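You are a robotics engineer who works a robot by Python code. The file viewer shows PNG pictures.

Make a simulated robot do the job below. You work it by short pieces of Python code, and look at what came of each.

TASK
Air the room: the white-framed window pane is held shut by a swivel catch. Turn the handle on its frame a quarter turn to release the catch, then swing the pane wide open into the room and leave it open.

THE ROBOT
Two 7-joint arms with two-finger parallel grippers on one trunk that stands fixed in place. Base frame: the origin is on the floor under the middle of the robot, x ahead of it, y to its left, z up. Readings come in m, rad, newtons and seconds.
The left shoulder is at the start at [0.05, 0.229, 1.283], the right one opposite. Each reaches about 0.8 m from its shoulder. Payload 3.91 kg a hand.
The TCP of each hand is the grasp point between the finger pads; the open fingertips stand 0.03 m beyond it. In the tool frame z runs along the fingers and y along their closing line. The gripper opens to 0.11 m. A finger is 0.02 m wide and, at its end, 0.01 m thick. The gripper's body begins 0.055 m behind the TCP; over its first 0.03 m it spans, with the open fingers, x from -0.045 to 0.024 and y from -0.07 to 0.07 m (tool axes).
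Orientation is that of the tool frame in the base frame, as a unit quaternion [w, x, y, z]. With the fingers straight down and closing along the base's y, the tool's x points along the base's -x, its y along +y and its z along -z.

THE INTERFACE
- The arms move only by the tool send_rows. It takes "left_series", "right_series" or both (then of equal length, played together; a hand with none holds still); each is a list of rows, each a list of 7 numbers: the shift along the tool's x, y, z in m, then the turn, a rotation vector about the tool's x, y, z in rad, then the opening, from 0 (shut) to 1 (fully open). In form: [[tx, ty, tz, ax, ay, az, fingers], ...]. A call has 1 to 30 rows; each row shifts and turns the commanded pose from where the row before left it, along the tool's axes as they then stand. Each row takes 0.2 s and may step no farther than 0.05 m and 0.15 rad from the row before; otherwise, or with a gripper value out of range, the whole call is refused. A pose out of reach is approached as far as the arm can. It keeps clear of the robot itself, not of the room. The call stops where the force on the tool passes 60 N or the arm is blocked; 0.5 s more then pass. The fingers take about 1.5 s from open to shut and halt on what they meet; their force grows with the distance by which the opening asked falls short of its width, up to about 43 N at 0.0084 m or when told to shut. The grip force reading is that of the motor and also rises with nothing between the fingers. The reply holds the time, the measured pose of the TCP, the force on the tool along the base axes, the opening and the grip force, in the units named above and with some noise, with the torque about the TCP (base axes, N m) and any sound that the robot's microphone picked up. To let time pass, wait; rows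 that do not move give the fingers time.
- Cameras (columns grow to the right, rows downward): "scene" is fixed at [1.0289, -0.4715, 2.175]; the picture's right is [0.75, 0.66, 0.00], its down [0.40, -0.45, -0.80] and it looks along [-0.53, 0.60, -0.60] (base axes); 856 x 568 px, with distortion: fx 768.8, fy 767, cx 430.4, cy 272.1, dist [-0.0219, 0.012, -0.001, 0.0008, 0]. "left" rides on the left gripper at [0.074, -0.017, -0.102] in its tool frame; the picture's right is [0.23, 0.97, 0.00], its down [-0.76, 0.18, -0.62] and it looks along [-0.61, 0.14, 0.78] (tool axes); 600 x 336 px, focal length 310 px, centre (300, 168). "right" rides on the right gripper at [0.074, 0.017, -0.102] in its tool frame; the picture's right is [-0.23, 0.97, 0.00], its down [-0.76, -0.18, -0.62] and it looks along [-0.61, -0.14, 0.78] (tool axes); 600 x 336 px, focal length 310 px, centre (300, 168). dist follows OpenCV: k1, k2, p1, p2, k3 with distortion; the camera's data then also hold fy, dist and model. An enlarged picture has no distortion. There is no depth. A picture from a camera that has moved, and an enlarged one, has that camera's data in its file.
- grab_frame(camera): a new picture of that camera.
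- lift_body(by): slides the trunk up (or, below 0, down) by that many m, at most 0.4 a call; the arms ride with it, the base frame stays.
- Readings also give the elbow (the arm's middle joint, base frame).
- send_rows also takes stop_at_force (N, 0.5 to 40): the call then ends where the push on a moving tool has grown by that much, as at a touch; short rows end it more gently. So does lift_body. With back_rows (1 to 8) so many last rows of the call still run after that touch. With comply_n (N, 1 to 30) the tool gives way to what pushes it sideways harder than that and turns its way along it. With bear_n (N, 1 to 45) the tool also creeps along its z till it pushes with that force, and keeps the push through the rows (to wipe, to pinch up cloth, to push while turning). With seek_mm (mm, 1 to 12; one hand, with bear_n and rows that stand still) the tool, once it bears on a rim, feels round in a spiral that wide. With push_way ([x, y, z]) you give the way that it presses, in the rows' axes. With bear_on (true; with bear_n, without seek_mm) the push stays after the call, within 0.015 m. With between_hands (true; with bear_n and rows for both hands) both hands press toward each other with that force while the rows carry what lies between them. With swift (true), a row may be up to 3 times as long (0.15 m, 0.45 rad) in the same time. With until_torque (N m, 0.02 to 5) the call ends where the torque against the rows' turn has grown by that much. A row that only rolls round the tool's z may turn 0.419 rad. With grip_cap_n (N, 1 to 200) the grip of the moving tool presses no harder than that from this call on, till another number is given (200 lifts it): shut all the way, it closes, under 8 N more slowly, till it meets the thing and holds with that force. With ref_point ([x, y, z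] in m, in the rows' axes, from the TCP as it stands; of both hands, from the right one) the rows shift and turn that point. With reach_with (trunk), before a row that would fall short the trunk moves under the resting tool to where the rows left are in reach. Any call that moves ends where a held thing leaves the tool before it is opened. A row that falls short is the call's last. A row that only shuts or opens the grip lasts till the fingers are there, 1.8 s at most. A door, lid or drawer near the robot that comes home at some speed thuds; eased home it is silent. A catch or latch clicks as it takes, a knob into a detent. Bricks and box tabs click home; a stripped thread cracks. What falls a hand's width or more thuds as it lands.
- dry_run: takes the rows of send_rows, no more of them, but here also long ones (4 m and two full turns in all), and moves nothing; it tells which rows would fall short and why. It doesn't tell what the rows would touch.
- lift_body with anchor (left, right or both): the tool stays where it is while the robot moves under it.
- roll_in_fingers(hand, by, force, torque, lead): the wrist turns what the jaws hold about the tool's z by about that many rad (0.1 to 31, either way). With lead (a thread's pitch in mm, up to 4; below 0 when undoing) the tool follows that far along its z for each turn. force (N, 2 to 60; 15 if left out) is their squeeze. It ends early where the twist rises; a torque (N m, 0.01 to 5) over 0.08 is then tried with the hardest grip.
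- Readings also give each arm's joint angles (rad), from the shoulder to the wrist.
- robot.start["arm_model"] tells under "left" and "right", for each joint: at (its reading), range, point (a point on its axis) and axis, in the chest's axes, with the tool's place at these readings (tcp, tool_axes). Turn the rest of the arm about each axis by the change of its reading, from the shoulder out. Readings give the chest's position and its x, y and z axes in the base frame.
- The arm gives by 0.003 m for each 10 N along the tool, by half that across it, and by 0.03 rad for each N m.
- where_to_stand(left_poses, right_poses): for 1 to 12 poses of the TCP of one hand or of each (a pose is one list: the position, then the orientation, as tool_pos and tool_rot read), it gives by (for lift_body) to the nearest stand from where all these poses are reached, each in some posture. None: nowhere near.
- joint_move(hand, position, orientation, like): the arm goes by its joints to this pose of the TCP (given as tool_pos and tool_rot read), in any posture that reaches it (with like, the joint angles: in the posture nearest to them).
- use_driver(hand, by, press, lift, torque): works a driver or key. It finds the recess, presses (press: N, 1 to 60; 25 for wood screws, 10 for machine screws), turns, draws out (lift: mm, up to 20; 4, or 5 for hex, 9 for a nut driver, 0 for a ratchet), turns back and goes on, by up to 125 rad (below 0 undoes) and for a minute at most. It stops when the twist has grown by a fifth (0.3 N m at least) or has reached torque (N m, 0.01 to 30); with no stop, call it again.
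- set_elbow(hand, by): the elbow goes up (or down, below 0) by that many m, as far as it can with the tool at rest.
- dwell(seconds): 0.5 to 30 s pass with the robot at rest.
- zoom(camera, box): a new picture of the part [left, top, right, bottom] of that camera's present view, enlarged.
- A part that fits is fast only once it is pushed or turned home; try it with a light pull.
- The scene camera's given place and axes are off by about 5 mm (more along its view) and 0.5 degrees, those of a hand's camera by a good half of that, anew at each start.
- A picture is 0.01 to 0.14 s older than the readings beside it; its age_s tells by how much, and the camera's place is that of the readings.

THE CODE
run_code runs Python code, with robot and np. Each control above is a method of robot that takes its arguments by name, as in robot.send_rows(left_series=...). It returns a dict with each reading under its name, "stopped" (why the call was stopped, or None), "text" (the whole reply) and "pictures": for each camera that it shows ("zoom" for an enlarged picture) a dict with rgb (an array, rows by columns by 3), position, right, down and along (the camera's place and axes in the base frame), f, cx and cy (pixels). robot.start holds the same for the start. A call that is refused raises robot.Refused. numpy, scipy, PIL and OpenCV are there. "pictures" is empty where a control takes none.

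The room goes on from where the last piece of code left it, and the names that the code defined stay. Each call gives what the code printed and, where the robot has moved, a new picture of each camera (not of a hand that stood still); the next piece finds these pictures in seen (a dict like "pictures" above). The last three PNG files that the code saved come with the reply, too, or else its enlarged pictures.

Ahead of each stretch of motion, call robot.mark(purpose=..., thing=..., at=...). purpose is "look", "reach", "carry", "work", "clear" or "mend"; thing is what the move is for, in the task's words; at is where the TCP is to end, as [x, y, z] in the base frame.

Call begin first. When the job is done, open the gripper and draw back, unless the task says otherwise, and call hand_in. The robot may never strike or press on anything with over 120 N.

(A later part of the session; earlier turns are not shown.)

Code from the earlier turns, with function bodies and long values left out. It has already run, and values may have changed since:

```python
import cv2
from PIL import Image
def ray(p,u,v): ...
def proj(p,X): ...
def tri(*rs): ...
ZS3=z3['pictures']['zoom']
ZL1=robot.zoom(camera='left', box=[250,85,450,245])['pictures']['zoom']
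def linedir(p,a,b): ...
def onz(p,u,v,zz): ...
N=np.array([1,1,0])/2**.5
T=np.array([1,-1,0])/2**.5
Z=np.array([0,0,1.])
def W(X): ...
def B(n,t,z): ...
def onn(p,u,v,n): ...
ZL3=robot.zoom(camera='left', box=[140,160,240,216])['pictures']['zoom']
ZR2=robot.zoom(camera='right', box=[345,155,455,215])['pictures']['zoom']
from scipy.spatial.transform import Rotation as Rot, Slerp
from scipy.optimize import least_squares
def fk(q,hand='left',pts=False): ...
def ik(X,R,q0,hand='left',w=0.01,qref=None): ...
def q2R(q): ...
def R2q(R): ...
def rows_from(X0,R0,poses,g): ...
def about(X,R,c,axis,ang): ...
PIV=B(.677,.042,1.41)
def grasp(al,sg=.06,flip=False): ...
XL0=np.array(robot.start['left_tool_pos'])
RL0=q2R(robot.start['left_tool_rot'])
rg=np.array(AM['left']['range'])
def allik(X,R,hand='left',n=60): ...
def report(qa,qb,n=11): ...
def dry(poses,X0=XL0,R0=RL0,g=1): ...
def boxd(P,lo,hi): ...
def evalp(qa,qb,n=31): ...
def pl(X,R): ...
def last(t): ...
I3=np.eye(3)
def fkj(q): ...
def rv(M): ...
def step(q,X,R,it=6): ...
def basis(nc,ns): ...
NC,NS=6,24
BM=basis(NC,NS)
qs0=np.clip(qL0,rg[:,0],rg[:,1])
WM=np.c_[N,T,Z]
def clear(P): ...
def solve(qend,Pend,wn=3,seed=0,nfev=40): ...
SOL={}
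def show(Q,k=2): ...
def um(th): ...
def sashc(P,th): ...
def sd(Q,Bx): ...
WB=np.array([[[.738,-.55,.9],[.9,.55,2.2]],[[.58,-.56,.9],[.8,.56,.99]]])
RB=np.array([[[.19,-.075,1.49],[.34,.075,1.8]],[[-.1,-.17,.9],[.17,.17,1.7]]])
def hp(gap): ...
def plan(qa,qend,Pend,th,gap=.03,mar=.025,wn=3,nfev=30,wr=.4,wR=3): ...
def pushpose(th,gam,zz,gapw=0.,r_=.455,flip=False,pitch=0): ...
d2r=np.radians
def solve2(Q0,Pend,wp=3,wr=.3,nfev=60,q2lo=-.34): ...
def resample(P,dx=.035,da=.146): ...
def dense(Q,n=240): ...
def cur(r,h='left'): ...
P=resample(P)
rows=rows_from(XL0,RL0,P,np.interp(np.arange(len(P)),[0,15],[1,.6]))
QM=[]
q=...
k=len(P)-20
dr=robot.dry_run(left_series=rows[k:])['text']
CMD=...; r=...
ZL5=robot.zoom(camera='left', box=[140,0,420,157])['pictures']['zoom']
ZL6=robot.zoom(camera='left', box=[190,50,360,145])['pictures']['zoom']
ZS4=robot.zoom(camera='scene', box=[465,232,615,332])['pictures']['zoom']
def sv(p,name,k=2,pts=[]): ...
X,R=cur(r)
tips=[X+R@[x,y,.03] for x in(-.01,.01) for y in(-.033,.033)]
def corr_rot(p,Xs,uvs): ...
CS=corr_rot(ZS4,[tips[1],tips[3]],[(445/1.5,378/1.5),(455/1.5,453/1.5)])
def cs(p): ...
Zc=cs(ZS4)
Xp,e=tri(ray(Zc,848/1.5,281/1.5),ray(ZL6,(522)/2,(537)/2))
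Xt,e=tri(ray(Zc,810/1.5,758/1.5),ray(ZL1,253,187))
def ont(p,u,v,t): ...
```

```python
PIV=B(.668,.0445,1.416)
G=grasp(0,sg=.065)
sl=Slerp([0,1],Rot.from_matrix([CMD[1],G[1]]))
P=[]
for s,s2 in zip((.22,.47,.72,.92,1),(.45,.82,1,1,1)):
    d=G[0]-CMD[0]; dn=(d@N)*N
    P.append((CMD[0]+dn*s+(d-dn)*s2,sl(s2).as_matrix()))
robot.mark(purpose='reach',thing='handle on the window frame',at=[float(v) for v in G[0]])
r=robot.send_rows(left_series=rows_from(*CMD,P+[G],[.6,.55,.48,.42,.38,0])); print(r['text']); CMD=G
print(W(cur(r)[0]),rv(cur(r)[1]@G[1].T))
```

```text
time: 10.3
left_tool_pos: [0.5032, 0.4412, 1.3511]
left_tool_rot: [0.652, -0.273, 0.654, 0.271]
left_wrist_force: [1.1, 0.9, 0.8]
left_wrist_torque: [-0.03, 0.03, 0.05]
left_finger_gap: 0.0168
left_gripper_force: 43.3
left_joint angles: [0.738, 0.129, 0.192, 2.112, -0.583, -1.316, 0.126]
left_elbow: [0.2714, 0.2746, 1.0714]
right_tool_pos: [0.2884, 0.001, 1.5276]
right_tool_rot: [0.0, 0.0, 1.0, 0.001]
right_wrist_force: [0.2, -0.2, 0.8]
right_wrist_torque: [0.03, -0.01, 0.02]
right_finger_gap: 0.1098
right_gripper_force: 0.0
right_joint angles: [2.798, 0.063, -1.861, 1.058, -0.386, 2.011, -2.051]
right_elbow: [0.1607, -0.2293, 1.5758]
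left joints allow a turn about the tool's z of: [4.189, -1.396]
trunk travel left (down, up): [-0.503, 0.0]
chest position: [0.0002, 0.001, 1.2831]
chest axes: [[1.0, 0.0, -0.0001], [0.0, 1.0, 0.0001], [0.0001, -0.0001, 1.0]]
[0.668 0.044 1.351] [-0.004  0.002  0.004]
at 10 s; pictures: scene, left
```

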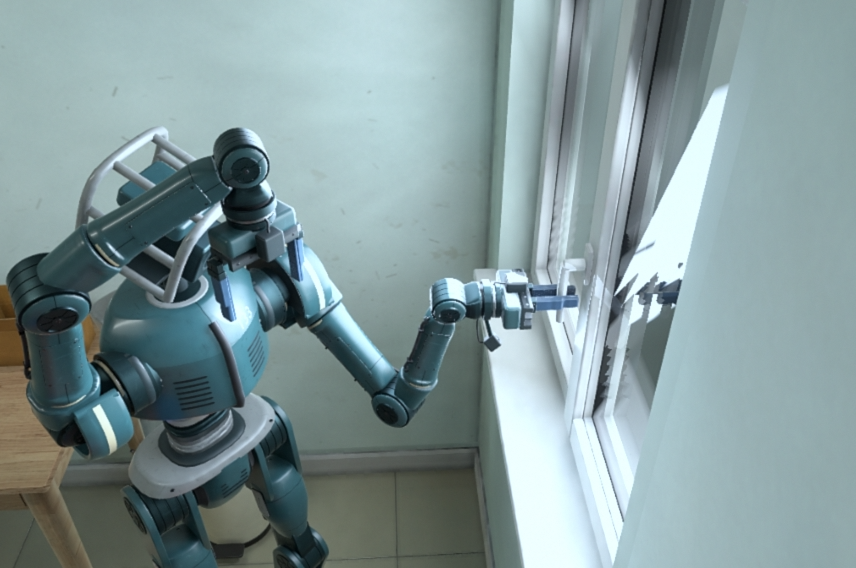

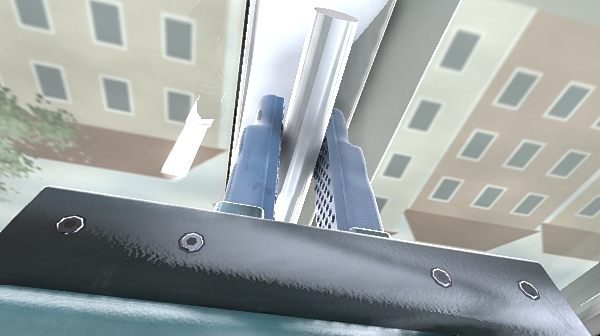

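```python
P=[about(*G,PIV,N,-a) for a in np.linspace(0,np.pi/2,13)[1:]]
rows=rows_from(*CMD,P,0)
HG=B(.71,.484,0)
dr=dry(P+[about(*P[-1],HG,Z,d2r(a)) for a in range(5,36,5)],*CMD,g=0); print(dr)
if 'every row' in dr:
    robot.mark(purpose='work',thing='handle on the window frame',at=[float(v) for v in P[-1][0]])
    r=robot.send_rows(left_series=rows,stop_at_force=22); print(r['text'])
    if r['stopped'] is None: CMD=P[-1]
    print(W(cur(r)[0]),np.degrees(W(rv(cur(r)[1]@G[1].T))),W(np.array(r['left_wrist_force'])),W(np.array(r['left_wrist_torque'])))
```

```text
every row is in reach
time: 11.8
left_tool_pos: [0.5044, 0.4389, 1.3526]
left_tool_rot: [0.668, -0.327, 0.627, 0.233]
left_wrist_force: [-3.4, 2.7, -1.7]
left_wrist_torque: [0.58, 0.72, 0.06]
left_finger_gap: 0.0187
left_gripper_force: 43.2
left_joint angles: [0.757, 0.063, 0.206, 2.094, -0.651, -1.278, 0.244]
left_elbow: [0.2769, 0.249, 1.073]
right_tool_pos: [0.2877, 0.0013, 1.5282]
right_tool_rot: [0.0, 0.0, 1.0, 0.001]
right_wrist_force: [-0.9, -0.4, 0.2]
right_wrist_torque: [0.01, 0.01, 0.02]
right_finger_gap: 0.1098
right_gripper_force: 0.0
right_joint angles: [2.798, 0.063, -1.861, 1.058, -0.386, 2.011, -2.051]
right_elbow: [0.1606, -0.2308, 1.5731]
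left joints allow a turn about the tool's z of: [4.363, -1.222]
trunk travel left (down, up): [-0.503, 0.0]
chest position: [-0.002, 0.0013, 1.2836]
chest axes: [[1.0, 0.0, 0.0007], [0.0, 1.0, -0.0007], [-0.0007, 0.0007, 1.0]]
stopped in row 3 (left hand): the force on the tool changed by as much as was asked; the commanded pose now lies on the row's line, as far along as the tool got
[0.667 0.046 1.353] [-8.314  0.155  1.765] [-0.495 -4.313 -1.7  ] [ 0.919 -0.099  0.06 ]
at 12 s; pictures: scene, left
```

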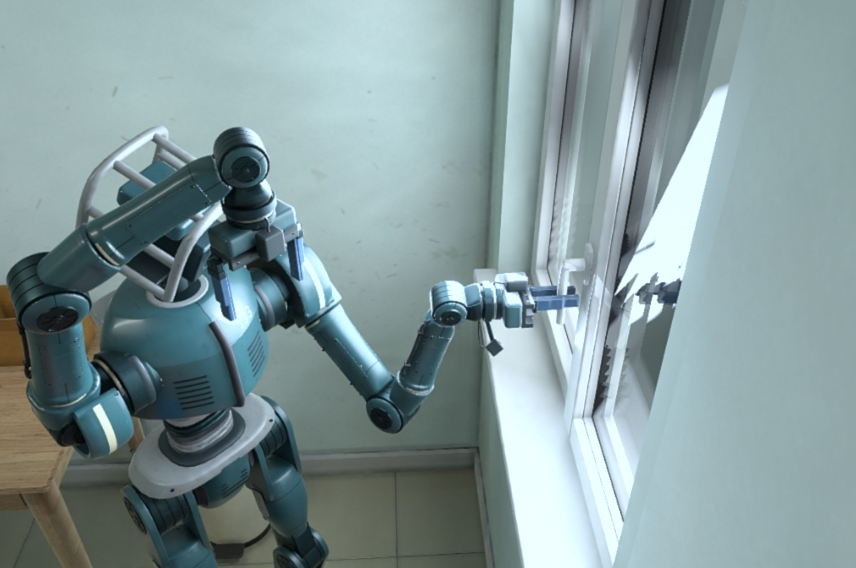

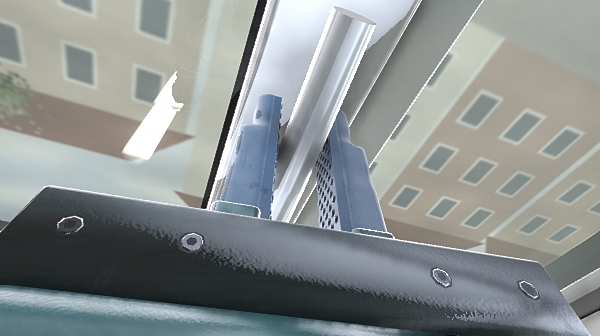

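```python
X,R=cur(r)
C0=(X+T*.0006,Rot.from_rotvec(-N*.027).as_matrix()@R)
P=[about(*G,PIV,N,a) for a in np.linspace(0,np.pi/2,13)]
dr=dry(P+[about(*P[-1],HG,Z,d2r(a)) for a in range(5,41,5)],*C0,g=0); print(dr)
robot.mark(purpose='work',thing='handle on the window frame',at=[float(v) for v in P[-1][0]])
PP=[about(*G,PIV,N,d2r(a)) for a in (-3,3,9)]
PP[0]=(G[0],PP[0][1])
r=robot.send_rows(left_series=rows_from(*C0,PP,0),stop_at_force=20); print(r['text'])
def st(r): print('pos',W(cur(r)[0]),'rot',np.degrees(W(rv(cur(r)[1]@G[1].T))),'F',W(np.array(r['left_wrist_force'])),'M',W(np.array(r['left_wrist_torque'])))
st(r); print(W(PP[-1][0]))
```

```text
every row is in reach
time: 12.9
left_tool_pos: [0.5044, 0.4392, 1.3528]
left_tool_rot: [0.642, -0.226, 0.669, 0.299]
left_wrist_force: [11.2, -13.4, 3.2]
left_wrist_torque: [-0.93, -0.84, -0.1]
left_finger_gap: 0.0195
left_gripper_force: 42.6
left_joint angles: [0.728, 0.171, 0.187, 2.122, -0.524, -1.328, 0.031]
left_elbow: [0.2671, 0.2836, 1.0673]
right_tool_pos: [0.2901, -0.0018, 1.5271]
right_tool_rot: [-0.001, 0.0, 1.0, 0.001]
right_wrist_force: [-0.4, 0.2, -0.3]
right_wrist_torque: [-0.02, 0.03, 0.0]
right_finger_gap: 0.1098
right_gripper_force: 0.1
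right_joint angles: [2.798, 0.063, -1.861, 1.059, -0.386, 2.011, -2.051]
right_elbow: [0.1606, -0.2308, 1.5731]
left joints allow a turn about the tool's z of: [4.189, -1.571]
trunk travel left (down, up): [-0.503, 0.0]
chest position: [0.0009, -0.0016, 1.2834]
chest axes: [[1.0, -0.0001, -0.0016], [0.0001, 1.0, 0.0023], [0.0016, -0.0023, 1.0]]
pos [0.667 0.046 1.353] rot [ 6.303  0.241 -1.352] F [-1.556 17.395  3.2  ] M [-1.252 -0.064 -0.1  ]
[0.668 0.034 1.352]
at 13 s; pictures: scene, right, left
```

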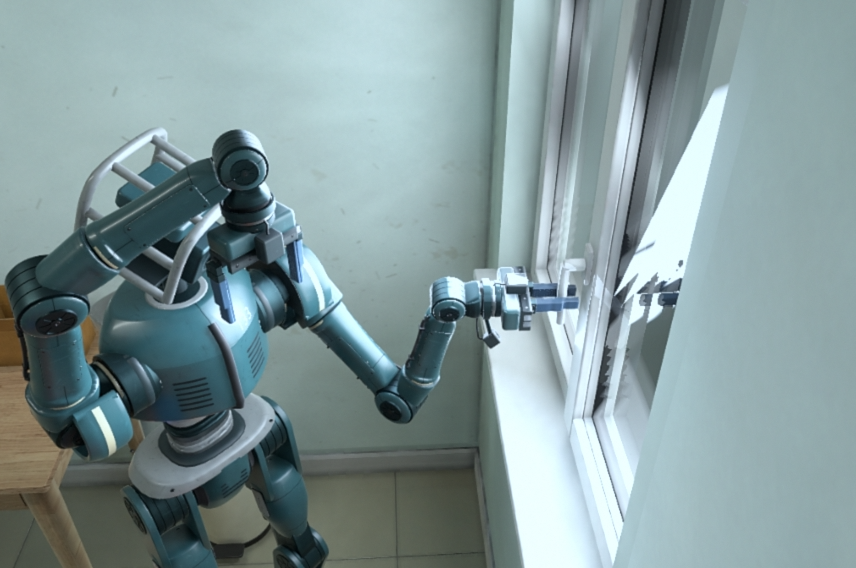

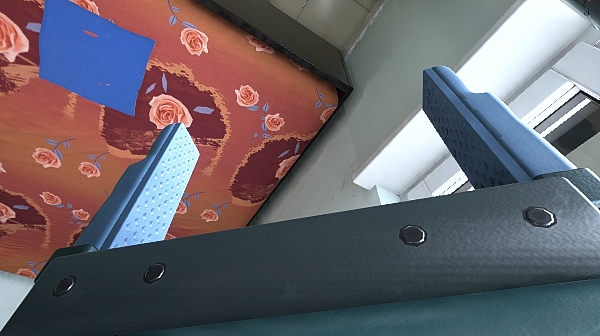

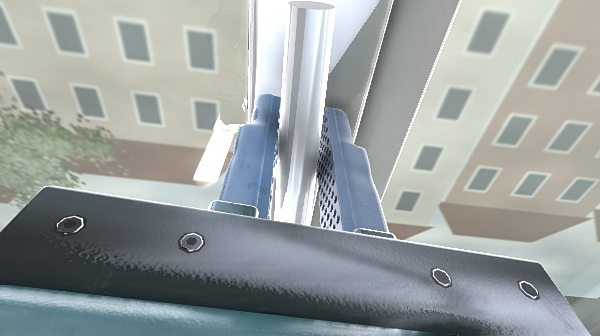

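```python
L3=seen['left']
ZS5=robot.zoom(camera='scene', box=[465,232,615,332])['pictures']['zoom']
ZL7=robot.zoom(camera='left', box=[110,0,510,224])['pictures']['zoom']
pts=[B(.672,.0445+d,z_) for d in(-.009,.009) for z_ in (1.292,1.31,1.33,1.37,1.39,1.416)]
sv(ZS5,'a.png',1.5);sv(ZL7,'b.png',2,pts+[B(.716,t_,z_) for t_ in (.012,.076) for z_ in(1.3,1.33,1.36,1.39)])
```

```text
at 13 s; pictures: a.png, b.png
```

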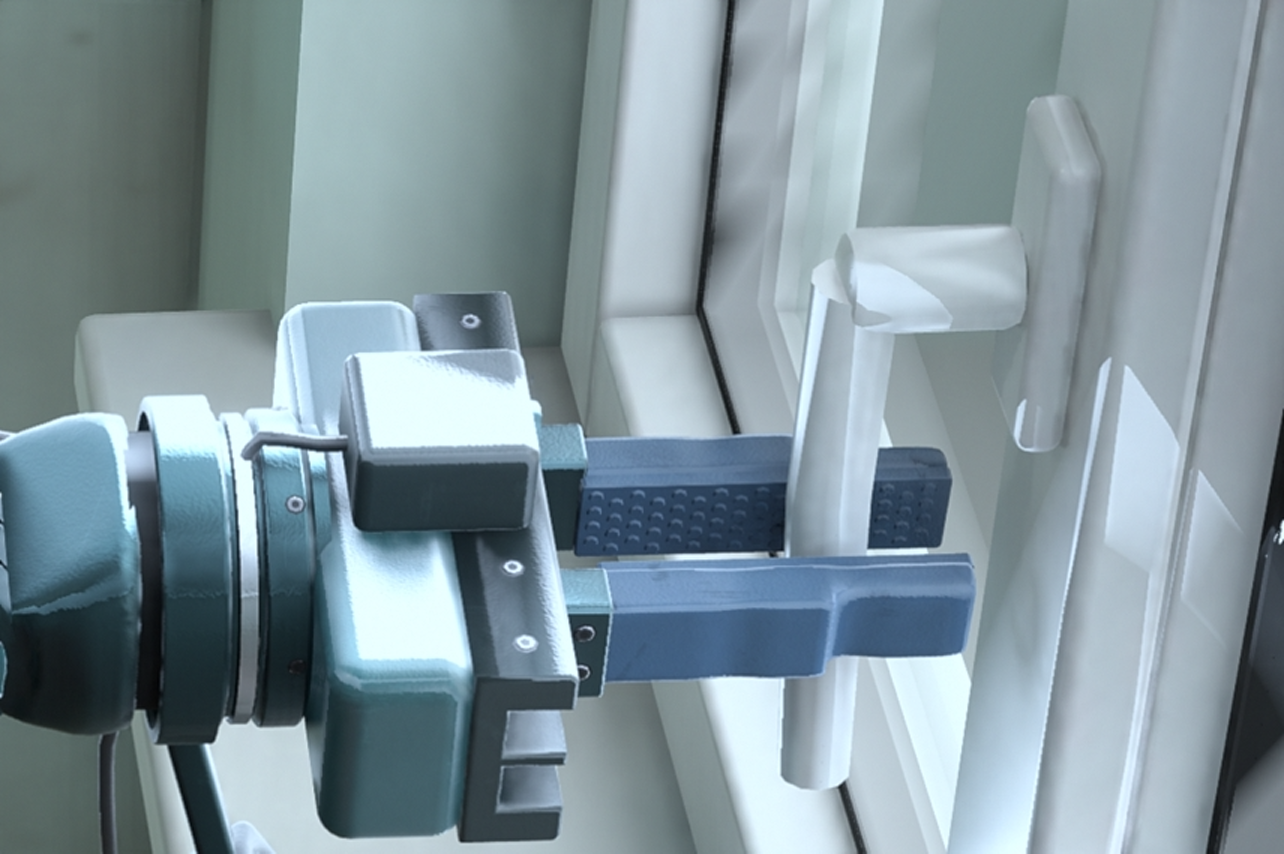

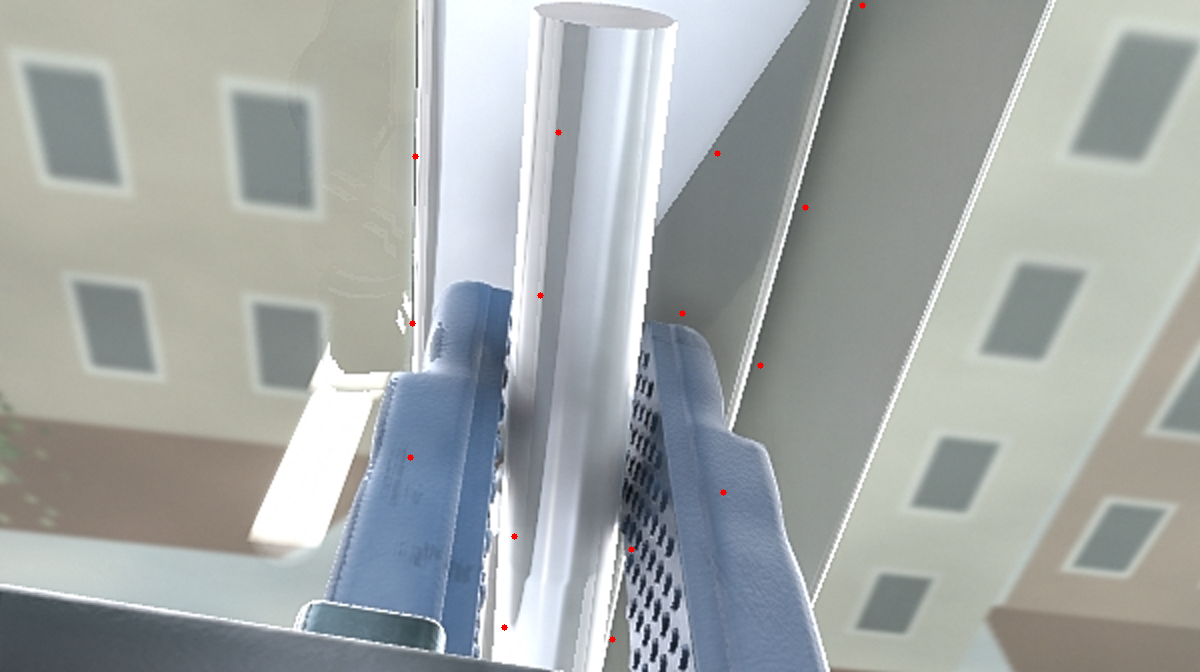

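```python
CMD=PP[-1]
G=grasp(0,sg=.10); a0=d2r(2.4)
Gs=about(*G,PIV,N,-a0)
mid=about(*grasp(0,sg=.065),PIV,N,-a0)
P=[about(*G,PIV,N,-a) for a in np.linspace(a0,d2r(97),9)]
G2=about(*G,PIV,N,-np.pi/2)
print(dry(P+[about(*G2,HG,Z,d2r(a)) for a in range(0,41,5)],*CMD,g=0))
robot.mark(purpose='mend',thing='handle on the window frame',at=[float(v) for v in Gs[0]])
r=robot.send_rows(left_series=rows_from(*CMD,[about(*grasp(0,sg=.065),PIV,N,d2r(3)),mid,about(*grasp(0,sg=.072),PIV,N,-a0),about(*grasp(0,sg=.088),PIV,N,-a0),Gs],.3)); print(r['text']); st(r); print(W(Gs[0]))
```

```text
every row is in reach
time: 14.3
left_tool_pos: [0.5091, 0.4372, 1.316]
left_tool_rot: [0.661, -0.285, 0.647, 0.251]
left_wrist_force: [0.1, 0.3, 0.6]
left_wrist_torque: [0.03, -0.02, 0.02]
left_finger_gap: 0.0325
left_gripper_force: 0.1
left_joint angles: [0.635, 0.077, 0.215, 2.119, -0.602, -1.211, 0.209]
left_elbow: [0.245, 0.2565, 1.0443]
right_tool_pos: [0.288, 0.0012, 1.5286]
right_tool_rot: [0.0, 0.0, 1.0, 0.0]
right_wrist_force: [0.1, -0.4, -0.1]
right_wrist_torque: [0.0, -0.01, 0.02]
right_finger_gap: 0.1098
right_gripper_force: 0.0
right_joint angles: [2.798, 0.063, -1.861, 1.058, -0.386, 2.011, -2.051]
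right_elbow: [0.1591, -0.2303, 1.5707]
left joints allow a turn about the tool's z of: [4.363, -1.222]
trunk travel left (down, up): [-0.503, 0.0]
chest position: [-0.0002, -0.0003, 1.2834]
chest axes: [[1.0, 0.0, 0.0001], [0.0, 1.0, -0.0002], [-0.0001, 0.0002, 1.0]]
pos [0.669 0.051 1.316] rot [-2.979 -0.006 -0.435] F [ 0.283 -0.141  0.6  ] M [0.007 0.035 0.02 ]
[0.668 0.049 1.316]
at 14 s; pictures: scene, right, left
```

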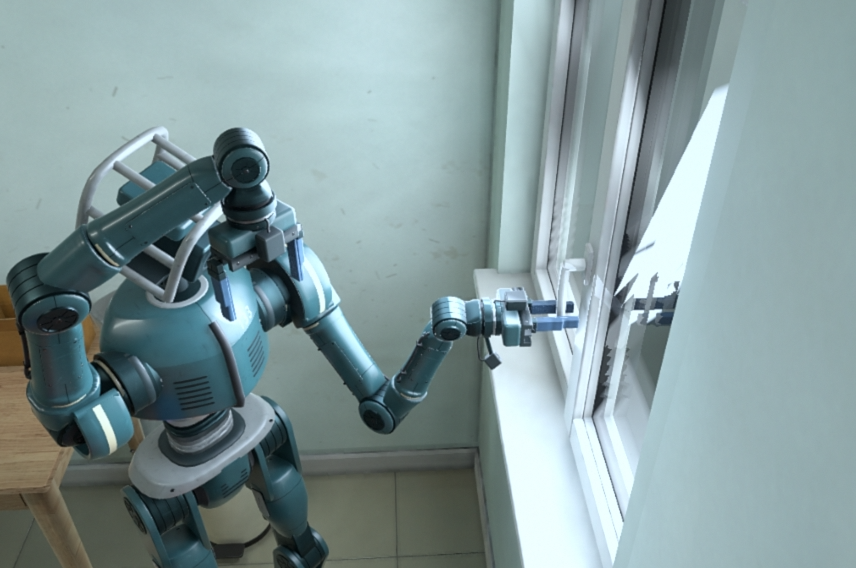

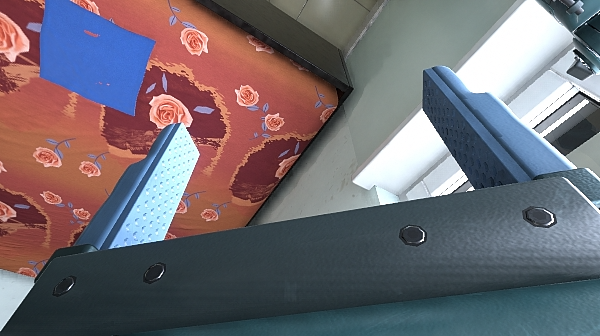

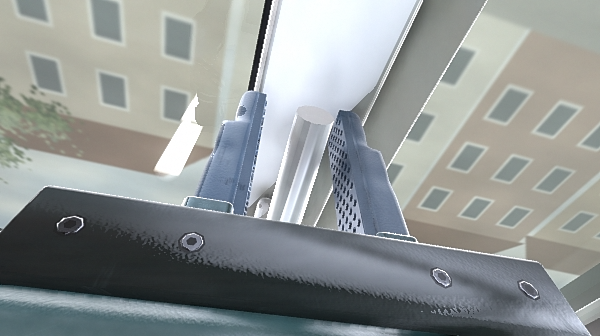

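```python
CMD=cur(r)
def turn(a,lead):
    return about(*G,PIV,N,-d2r(a))[0],about(*G,PIV,N,-d2r(a-lead))[1]
A=np.linspace(2.4,93,14)[1:]
P=[turn(a,3) for a in A]
robot.mark(purpose='work',thing='handle on the window frame',at=[float(v) for v in G2[0]])
r=robot.send_rows(left_series=rows_from(*CMD,[Gs,Gs],[.2,0])); st(r); print(r['left_finger_gap'],r['left_gripper_force']); CMD=Gs
r=robot.send_rows(left_series=rows_from(*CMD,P,0),stop_at_force=36); print(r['text']); st(r)
if r['stopped'] is None: CMD=P[-1]
d=W(cur(r)[0]-PIV); print('lever angle',np.degrees(np.arctan2(d[1],-d[2])),np.hypot(d[1],d[2]))
```

```text
pos [0.668 0.048 1.316] rot [-2.498  0.103  0.258] F [ 0.212 -1.485 -0.4  ] M [-0.035  0.035 -0.01 ]
0.0167 42.9
time: 21.8
left_tool_pos: [0.5757, 0.3687, 1.4112]
left_tool_rot: [-0.653, 0.655, -0.284, 0.253]
left_wrist_force: [-8.1, -3.6, -20.2]
left_wrist_torque: [0.58, 0.71, 0.01]
left_finger_gap: 0.0169
left_gripper_force: 43.1
left_joint angles: [1.042, -0.188, 0.175, 1.789, -0.922, -1.203, 1.627]
left_elbow: [0.3217, 0.1721, 1.1423]
right_tool_pos: [0.2883, 0.0014, 1.5282]
right_tool_rot: [0.0, 0.0, 1.0, 0.0]
right_wrist_force: [0.0, -0.4, 0.2]
right_wrist_torque: [0.05, -0.02, -0.02]
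right_finger_gap: 0.1098
right_gripper_force: 0.0
right_joint angles: [2.798, 0.063, -1.861, 1.058, -0.386, 2.012, -2.051]
right_elbow: [0.1591, -0.2303, 1.5707]
left joints allow a turn about the tool's z of: [6.283, -1.047]
trunk travel left (down, up): [-0.503, 0.0]
chest position: [0.0014, 0.0005, 1.2827]
chest axes: [[1.0, 0.0, -0.0005], [0.0, 1.0, -0.0005], [0.0005, 0.0005, 1.0]]
pos [0.668 0.146 1.411] rot [-87.737  -0.59    1.146] F [ -8.273  -3.182 -20.2  ] M [ 0.912 -0.092  0.01 ]
lever angle 87.30307556455783 0.10201298936900144
at 22 s; pictures: scene, left
```

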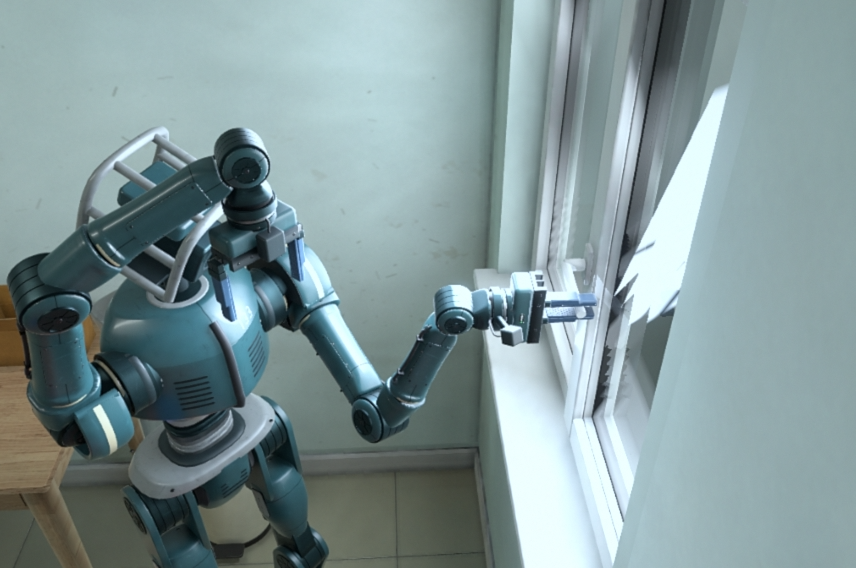

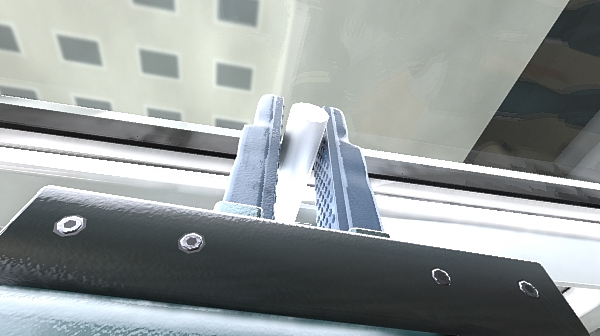

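```python
Xc,e=tri(ray(ZL3,248,155),ray(ZR2,333,217)); print('sash corner',W(Xc),e)
Xc,e=tri(ray(ZL3,351,99),ray(ZR2,424,143)); print('stile inner',W(Xc),e)
for n_ in (.705,.71,.715): print('hinge',W(onn(ZL3,213,204,n_)),W(onn(ZL3,189,262,n_)),'corner',W(onn(ZL3,248,155,n_)))
SB=np.array([[[0,-.07,1.],[.473,-.004,2.2]],[[.315,-.005,1.403],[.453,.048,1.429]]])
def plan2(qa,vias,Pend,th,gap=.02,mar=.03,wn=3,nfev=40,wr=.4,wR=1.):
    H=hp(gap)
    Pd=resample([fkj(qa)[:2]]+vias+[Pend],.02,.08); q=qa.copy(); Q0=[q]
    for p in Pd: q=step(q,*p)[0]; Q0.append(q)
    Q0=np.array(Q0); Bm=basis(NC,len(Q0)-1); x0=np.linalg.lstsq(Bm[:,1:],Q0-Bm[:,:1]*qa,rcond=None)[0]
    lo=np.tile(rg[:,0]+.03,NC-1);hi=np.tile(rg[:,1]-.05,NC-1)
    def ev(x):
        Q=BM@np.vstack([qa,x.reshape(-1,7)]); F=[fkj(q) for q in Q]
        X=np.array([f[0] for f in F]); dR=np.array([rv(F[i+1][1]@F[i][1].T) for i in range(NS)])
        nv=np.linalg.svd(np.array([f[3] for f in F]))[2][:,-1]
        for i in range(1,NS+1):
            if nv[i]@nv[i-1]<0: nv[i]*=-1
        nul=((nv[1:]+nv[:-1])/2*np.diff(Q,axis=0)).sum(1)
        cl=[]
        for f in F:
            p=f[0]+H@f[1].T; w=f[2][5:6]
            cl.append([sd(sashc(p,th),SB).min()-mar,sd(sashc(w,th),SB)[0]-.06-mar,sd(p@WM,WB).min()-.04,sd(w@WM,WB)[0]-.1,sd(p,RB).min()-.03,sd(w,RB)[0]-.08])
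        return Q,F,X,dR,nul,np.array(cl)
    def f(x):
        Q,F,X,dR,nul,cl=ev(x)
        return np.r_[np.diff(X,axis=0).ravel()*3,dR.ravel()*wr,np.diff(Q,axis=0).ravel()*.1,wn*nul,10*np.minimum(cl[1:],0).ravel(),
                     20*((X[-1]+.03*F[-1][1][:,2])-(Pend[0]+.03*Pend[1][:,2]))*[1,1,.02],wR*rv(F[-1][1]@Pend[1].T)]
    s=least_squares(f,np.clip(x0.ravel(),lo+1e-4,hi-1e-4),bounds=(lo,hi),max_nfev=nfev)
    Q,F,X,dR,nul,cl=ev(s.x)
    print('cost %.3f len %.3f rot %.2f null %.2f'%(s.cost,np.linalg.norm(np.diff(X,axis=0),axis=1).sum(),np.linalg.norm(dR,axis=1).sum(),nul.sum()),cl.min(0))
    return Q
def sp(th,r_,w,zz,gam,pitch):
    u,m=um(th); R=pushpose(th,gam,zz,pitch=pitch)[1]; return HG+u*r_+m*w+Z*zz-.03*R[:,2],R
qn=np.array(r['left_joint angles'])
for thd in (26,30,34):
    th=d2r(thd); q=qn.copy()
    for a in np.linspace(0,th,10): q=step(q,*about(*G2,HG,Z,a))[0]
    Pr=sp(th,.40,.08,1.416,d2r(-65),0)
    for p in resample([fkj(q)[:2],Pr]): q=step(q,*p)[0]
    Q=plan2(q,[sp(th,.49,.05,1.42,d2r(-40),.3),sp(th,.52,-.04,1.42,d2r(0),.5)],sp(th,.445,-.115,1.4,d2r(30),.3),th); SOL[thd]=Q; show(Q,4)
```

```text
sash corner [0.716 0.481 1.019] [0.0009413659930178036, 0.000941365993017633]
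stile inner [0.716 0.421 1.019] [0.000306688677733614, 0.00030668867773373475]
hinge [0.705 0.471 1.066] [0.705 0.47  1.101] corner [0.705 0.461 1.042]
hinge [0.71  0.481 1.056] [0.71  0.479 1.092] corner [0.71  0.471 1.031]
hinge [0.715 0.49  1.047] [0.715 0.488 1.082] corner [0.715 0.48  1.021]
cost 0.437 len 0.620 rot 2.73 null 0.08 [-0.054  0.066  0.032  0.017 -0.01  -0.006]
[ 0.885 -0.401 -0.447  2.161 -1.38  -1.674  1.627] tcp [0.433 0.16  1.416] z [ 1.   -0.02  0.  ] x [0.02 1.   0.  ] wr [0.24 0.16 1.42]
[ 0.839 -0.278 -0.45   2.397 -0.952 -1.573  1.035] tcp [0.422 0.164 1.432] z [0.92 0.33 0.19] x [-0.2   0.84 -0.5 ] wr [0.25 0.1  1.4 ]
[ 1.103 -0.18  -0.006  2.39  -0.391 -1.434  0.867] tcp [0.478 0.108 1.531] z [0.8  0.42 0.42] x [-0.24  0.88 -0.42] wr [0.32 0.03 1.45]
[ 1.272  0.031  0.584  2.313  0.251 -1.373  0.788] tcp [ 0.56  -0.036  1.564] z [0.72 0.37 0.59] x [-0.32  0.93 -0.19] wr [ 0.42 -0.11  1.45]
[ 1.312  0.216  0.987  2.149  0.811 -1.485  0.763] tcp [ 0.597 -0.127  1.536] z [0.57 0.45 0.69] x [-0.54  0.84 -0.09] wr [ 0.49 -0.21  1.41]
[ 1.289  0.239  0.998  1.876  1.133 -1.782  0.838] tcp [ 0.611 -0.042  1.496] z [0.23 0.82 0.52] x [-0.9   0.38 -0.21] wr [ 0.57 -0.2   1.4 ]
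[ 1.302  0.266  0.954  1.656  1.217 -1.977  1.074] tcp [0.619 0.005 1.465] z [-0.01  0.94  0.33] x [-1.   -0.01 -0.  ] wr [ 0.62 -0.17  1.4 ]
cost 0.063 len 0.369 rot 2.35 null -0.01 [-0.002  0.059  0.068  0.059 -0.01  -0.006]
[ 0.922 -0.401 -0.535  2.05  -1.475 -1.764  1.712] tcp [0.411 0.18  1.416] z [ 1.   -0.09  0.  ] x [0.09 1.   0.  ] wr [0.22 0.2  1.42]
[ 0.796 -0.14  -0.764  2.278 -1.656 -1.639  1.712] tcp [0.376 0.118 1.416] z [ 0.9  -0.21  0.37] x [0.22 0.98 0.02] wr [0.2  0.16 1.35]
[ 0.889 -0.064 -0.577  2.394 -1.538 -1.559  1.63 ] tcp [0.408 0.056 1.455] z [ 0.87 -0.29  0.4 ] x [0.27 0.96 0.11] wr [0.24 0.11 1.38]
[ 0.986  0.006 -0.262  2.444 -1.153 -1.481  1.532] tcp [0.468 0.014 1.49 ] z [ 0.9  -0.21  0.39] x [0.18 0.98 0.12] wr [0.3  0.06 1.42]
[ 1.058  0.067  0.138  2.457 -0.491 -1.486  1.427] tcp [ 0.532 -0.006  1.502] z [0.93 0.09 0.36] x [-0.13  0.98  0.12] wr [ 0.36 -0.02  1.43]
[ 1.135  0.104  0.592  2.376  0.396 -1.655  1.311] tcp [0.558 0.002 1.494] z [0.72 0.59 0.36] x [-0.66  0.75  0.09] wr [ 0.42 -0.11  1.43]
[ 1.326  0.231  0.886  1.803  1.168 -1.977  1.192] tcp [0.586 0.012 1.487] z [0.04 0.95 0.3 ] x [-1.    0.04  0.  ] wr [ 0.58 -0.17  1.43]
cost 0.485 len 0.608 rot 2.73 null 0.02 [-0.058  0.048  0.102  0.104 -0.026 -0.006]
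[ 0.979 -0.401 -0.607  1.921 -1.535 -1.869  1.789] tcp [0.39  0.202 1.416] z [ 0.99 -0.16 -0.  ] x [0.16 0.99 0.  ] wr [0.2  0.23 1.42]
[ 0.762 -0.241 -0.677  2.275 -1.071 -1.626  1.674] tcp [0.386 0.221 1.389] z [0.92 0.35 0.15] x [-0.33  0.93 -0.15] wr [0.21 0.15 1.36]
[ 0.806 -0.019 -0.624  2.401 -0.714 -1.381  1.525] tcp [0.381 0.222 1.432] z [0.72 0.55 0.41] x [-0.42  0.83 -0.37] wr [0.24 0.12 1.35]
[ 1.089  0.087  0.021  2.446 -0.142 -1.471  1.5  ] tcp [0.482 0.083 1.532] z [0.75 0.46 0.47] x [-0.51  0.86 -0.03] wr [ 0.34 -0.    1.44]
[ 1.297  0.099  0.709  2.459  0.441 -1.715  1.514] tcp [ 0.522 -0.059  1.527] z [0.69 0.49 0.53] x [-0.7   0.63  0.33] wr [ 0.39 -0.15  1.43]
[ 1.197  0.085  0.884  2.411  0.814 -1.868  1.434] tcp [ 0.524 -0.027  1.473] z [0.52 0.74 0.43] x [-0.85  0.48  0.21] wr [ 0.43 -0.17  1.39]
[ 1.157  0.093  0.96   2.058  1.194 -1.959  1.181] tcp [0.554 0.023 1.436] z [0.1  0.94 0.34] x [-0.99  0.11 -0.  ] wr [ 0.53 -0.16  1.37]
at 22 s; pictures: none, as the robot has not moved
```

```python
HG=B(.712,.484,0)
G2=about(*grasp(0,sg=.101),PIV,N,-np.pi/2)
P=[turn(96,3.5),about(*turn(92,1.5),HG,Z,d2r(.5))]+[about(*G2,HG,Z,d2r(a)) for a in (1.5,2.7,4)]
End=about(*G2,HG,Z,d2r(30))
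robot.mark(purpose='work',thing='window pane, by its handle',at=[float(v) for v in End[0]])
r=robot.send_rows(left_series=rows_from(*CMD,P,0),stop_at_force=36); print(r['stopped']); st(r); print(W(P[-1][0]))
print([l for l in r['text'].split('\n') if 'sound' in l or 'heard' in l])
if r['stopped'] is None:
    CMD=P[-1]
    if np.linalg.norm(cur(r)[0]-CMD[0])<.008 and np.linalg.norm(r['left_wrist_force'])<25:
        s=np.linspace(0,1,13)[1:]; A=4+26*(.35*s+.65*(3*s**2-2*s**3))
        P=[about(*G2,HG,Z,d2r(a)) for a in A]
        r=robot.send_rows(left_series=rows_from(*CMD,P,0))
        if r['stopped'] is None: CMD=P[-1]
print(r['text']); st(r); print(W(CMD[0]))
```

```text
None
pos [0.644 0.15  1.416] rot [-88.906   3.1     3.094] F [ 0.212  2.192 -0.7  ] M [0.551 0.014 0.19 ]
[0.644 0.149 1.416]
[]
time: 26.4
left_tool_pos: [0.5085, 0.2052, 1.4155]
left_tool_rot: [0.706, -0.697, 0.093, -0.084]
left_wrist_force: [5.0, 0.4, -1.1]
left_wrist_torque: [0.32, 0.41, 0.24]
left_finger_gap: 0.0169
left_gripper_force: 42.4
left_joint angles: [1.114, -0.309, -0.332, 1.478, -1.637, -1.791, 2.066]
left_elbow: [0.3237, 0.1288, 1.1708]
right_tool_pos: [0.2896, 0.0009, 1.5277]
right_tool_rot: [0.0, 0.0, 1.0, 0.0]
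right_wrist_force: [0.0, 0.1, -0.5]
right_wrist_torque: [0.0, 0.0, -0.04]
right_finger_gap: 0.1098
right_gripper_force: 0.1
right_joint angles: [2.798, 0.061, -1.859, 1.052, -0.386, 2.014, -2.051]
right_elbow: [0.1589, -0.2291, 1.5709]
left joints allow a turn about the tool's z of: [4.014, -0.873]
trunk travel left (down, up): [-0.503, 0.0]
chest position: [0.0004, -0.0003, 1.2813]
chest axes: [[1.0, 0.0, -0.0011], [0.0, 1.0, 0.0], [0.0011, 0.0, 1.0]]
pos [0.505 0.214 1.415] rot [-86.7    24.253  23.629] F [ 3.818  3.253 -1.1  ] M [ 0.516 -0.064  0.24 ]
[0.505 0.213 1.416]
at 26 s; pictures: scene, left
```

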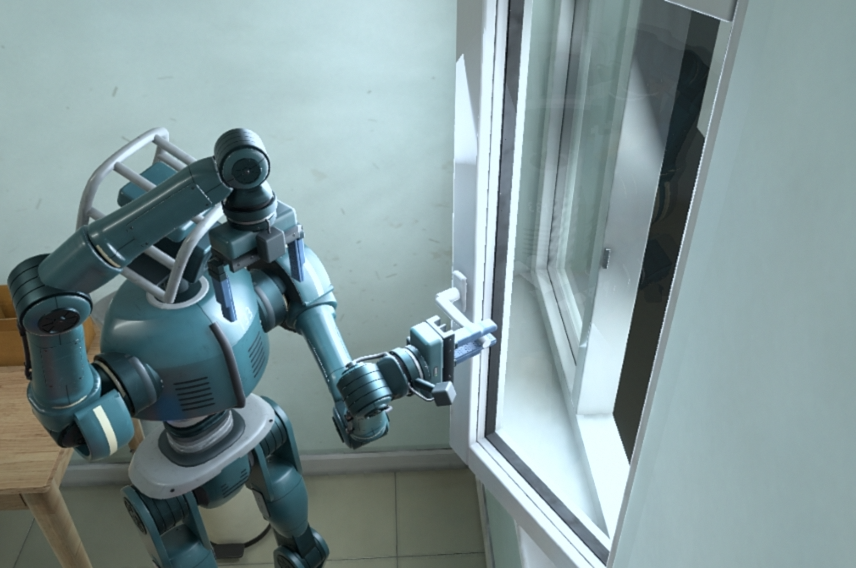

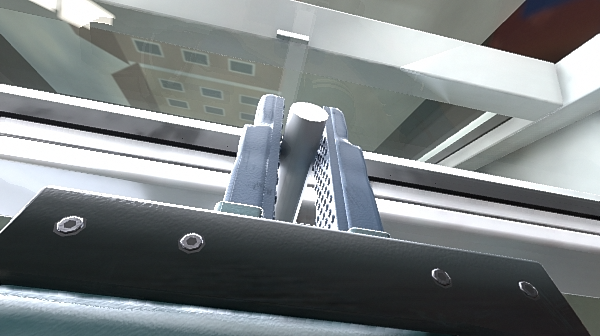

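```python
th=d2r(30);u,m=um(th)
ZS6=cs(robot.zoom(camera='scene', box=[405,380,585,500])['pictures']['zoom'])
ZS7=cs(robot.zoom(camera='scene', box=[410,220,635,370])['pictures']['zoom'])
pts=[HG+u*r_+m*w+Z*z_ for r_ in(.471,.411) for w in(-.004,-.064) for z_ in(1.019,1.079,1.35,1.416,1.48)]
sv(ZS6,'a.png',1.5,pts);sv(ZS7,'b.png',1.5,pts+[about(B(.67,.0445,1.416),I3,HG,Z,th)[0]])
sv(seen['left'],'c.png',2,pts)
```

```text
at 26 s; pictures: a.png, b.png, c.png
```

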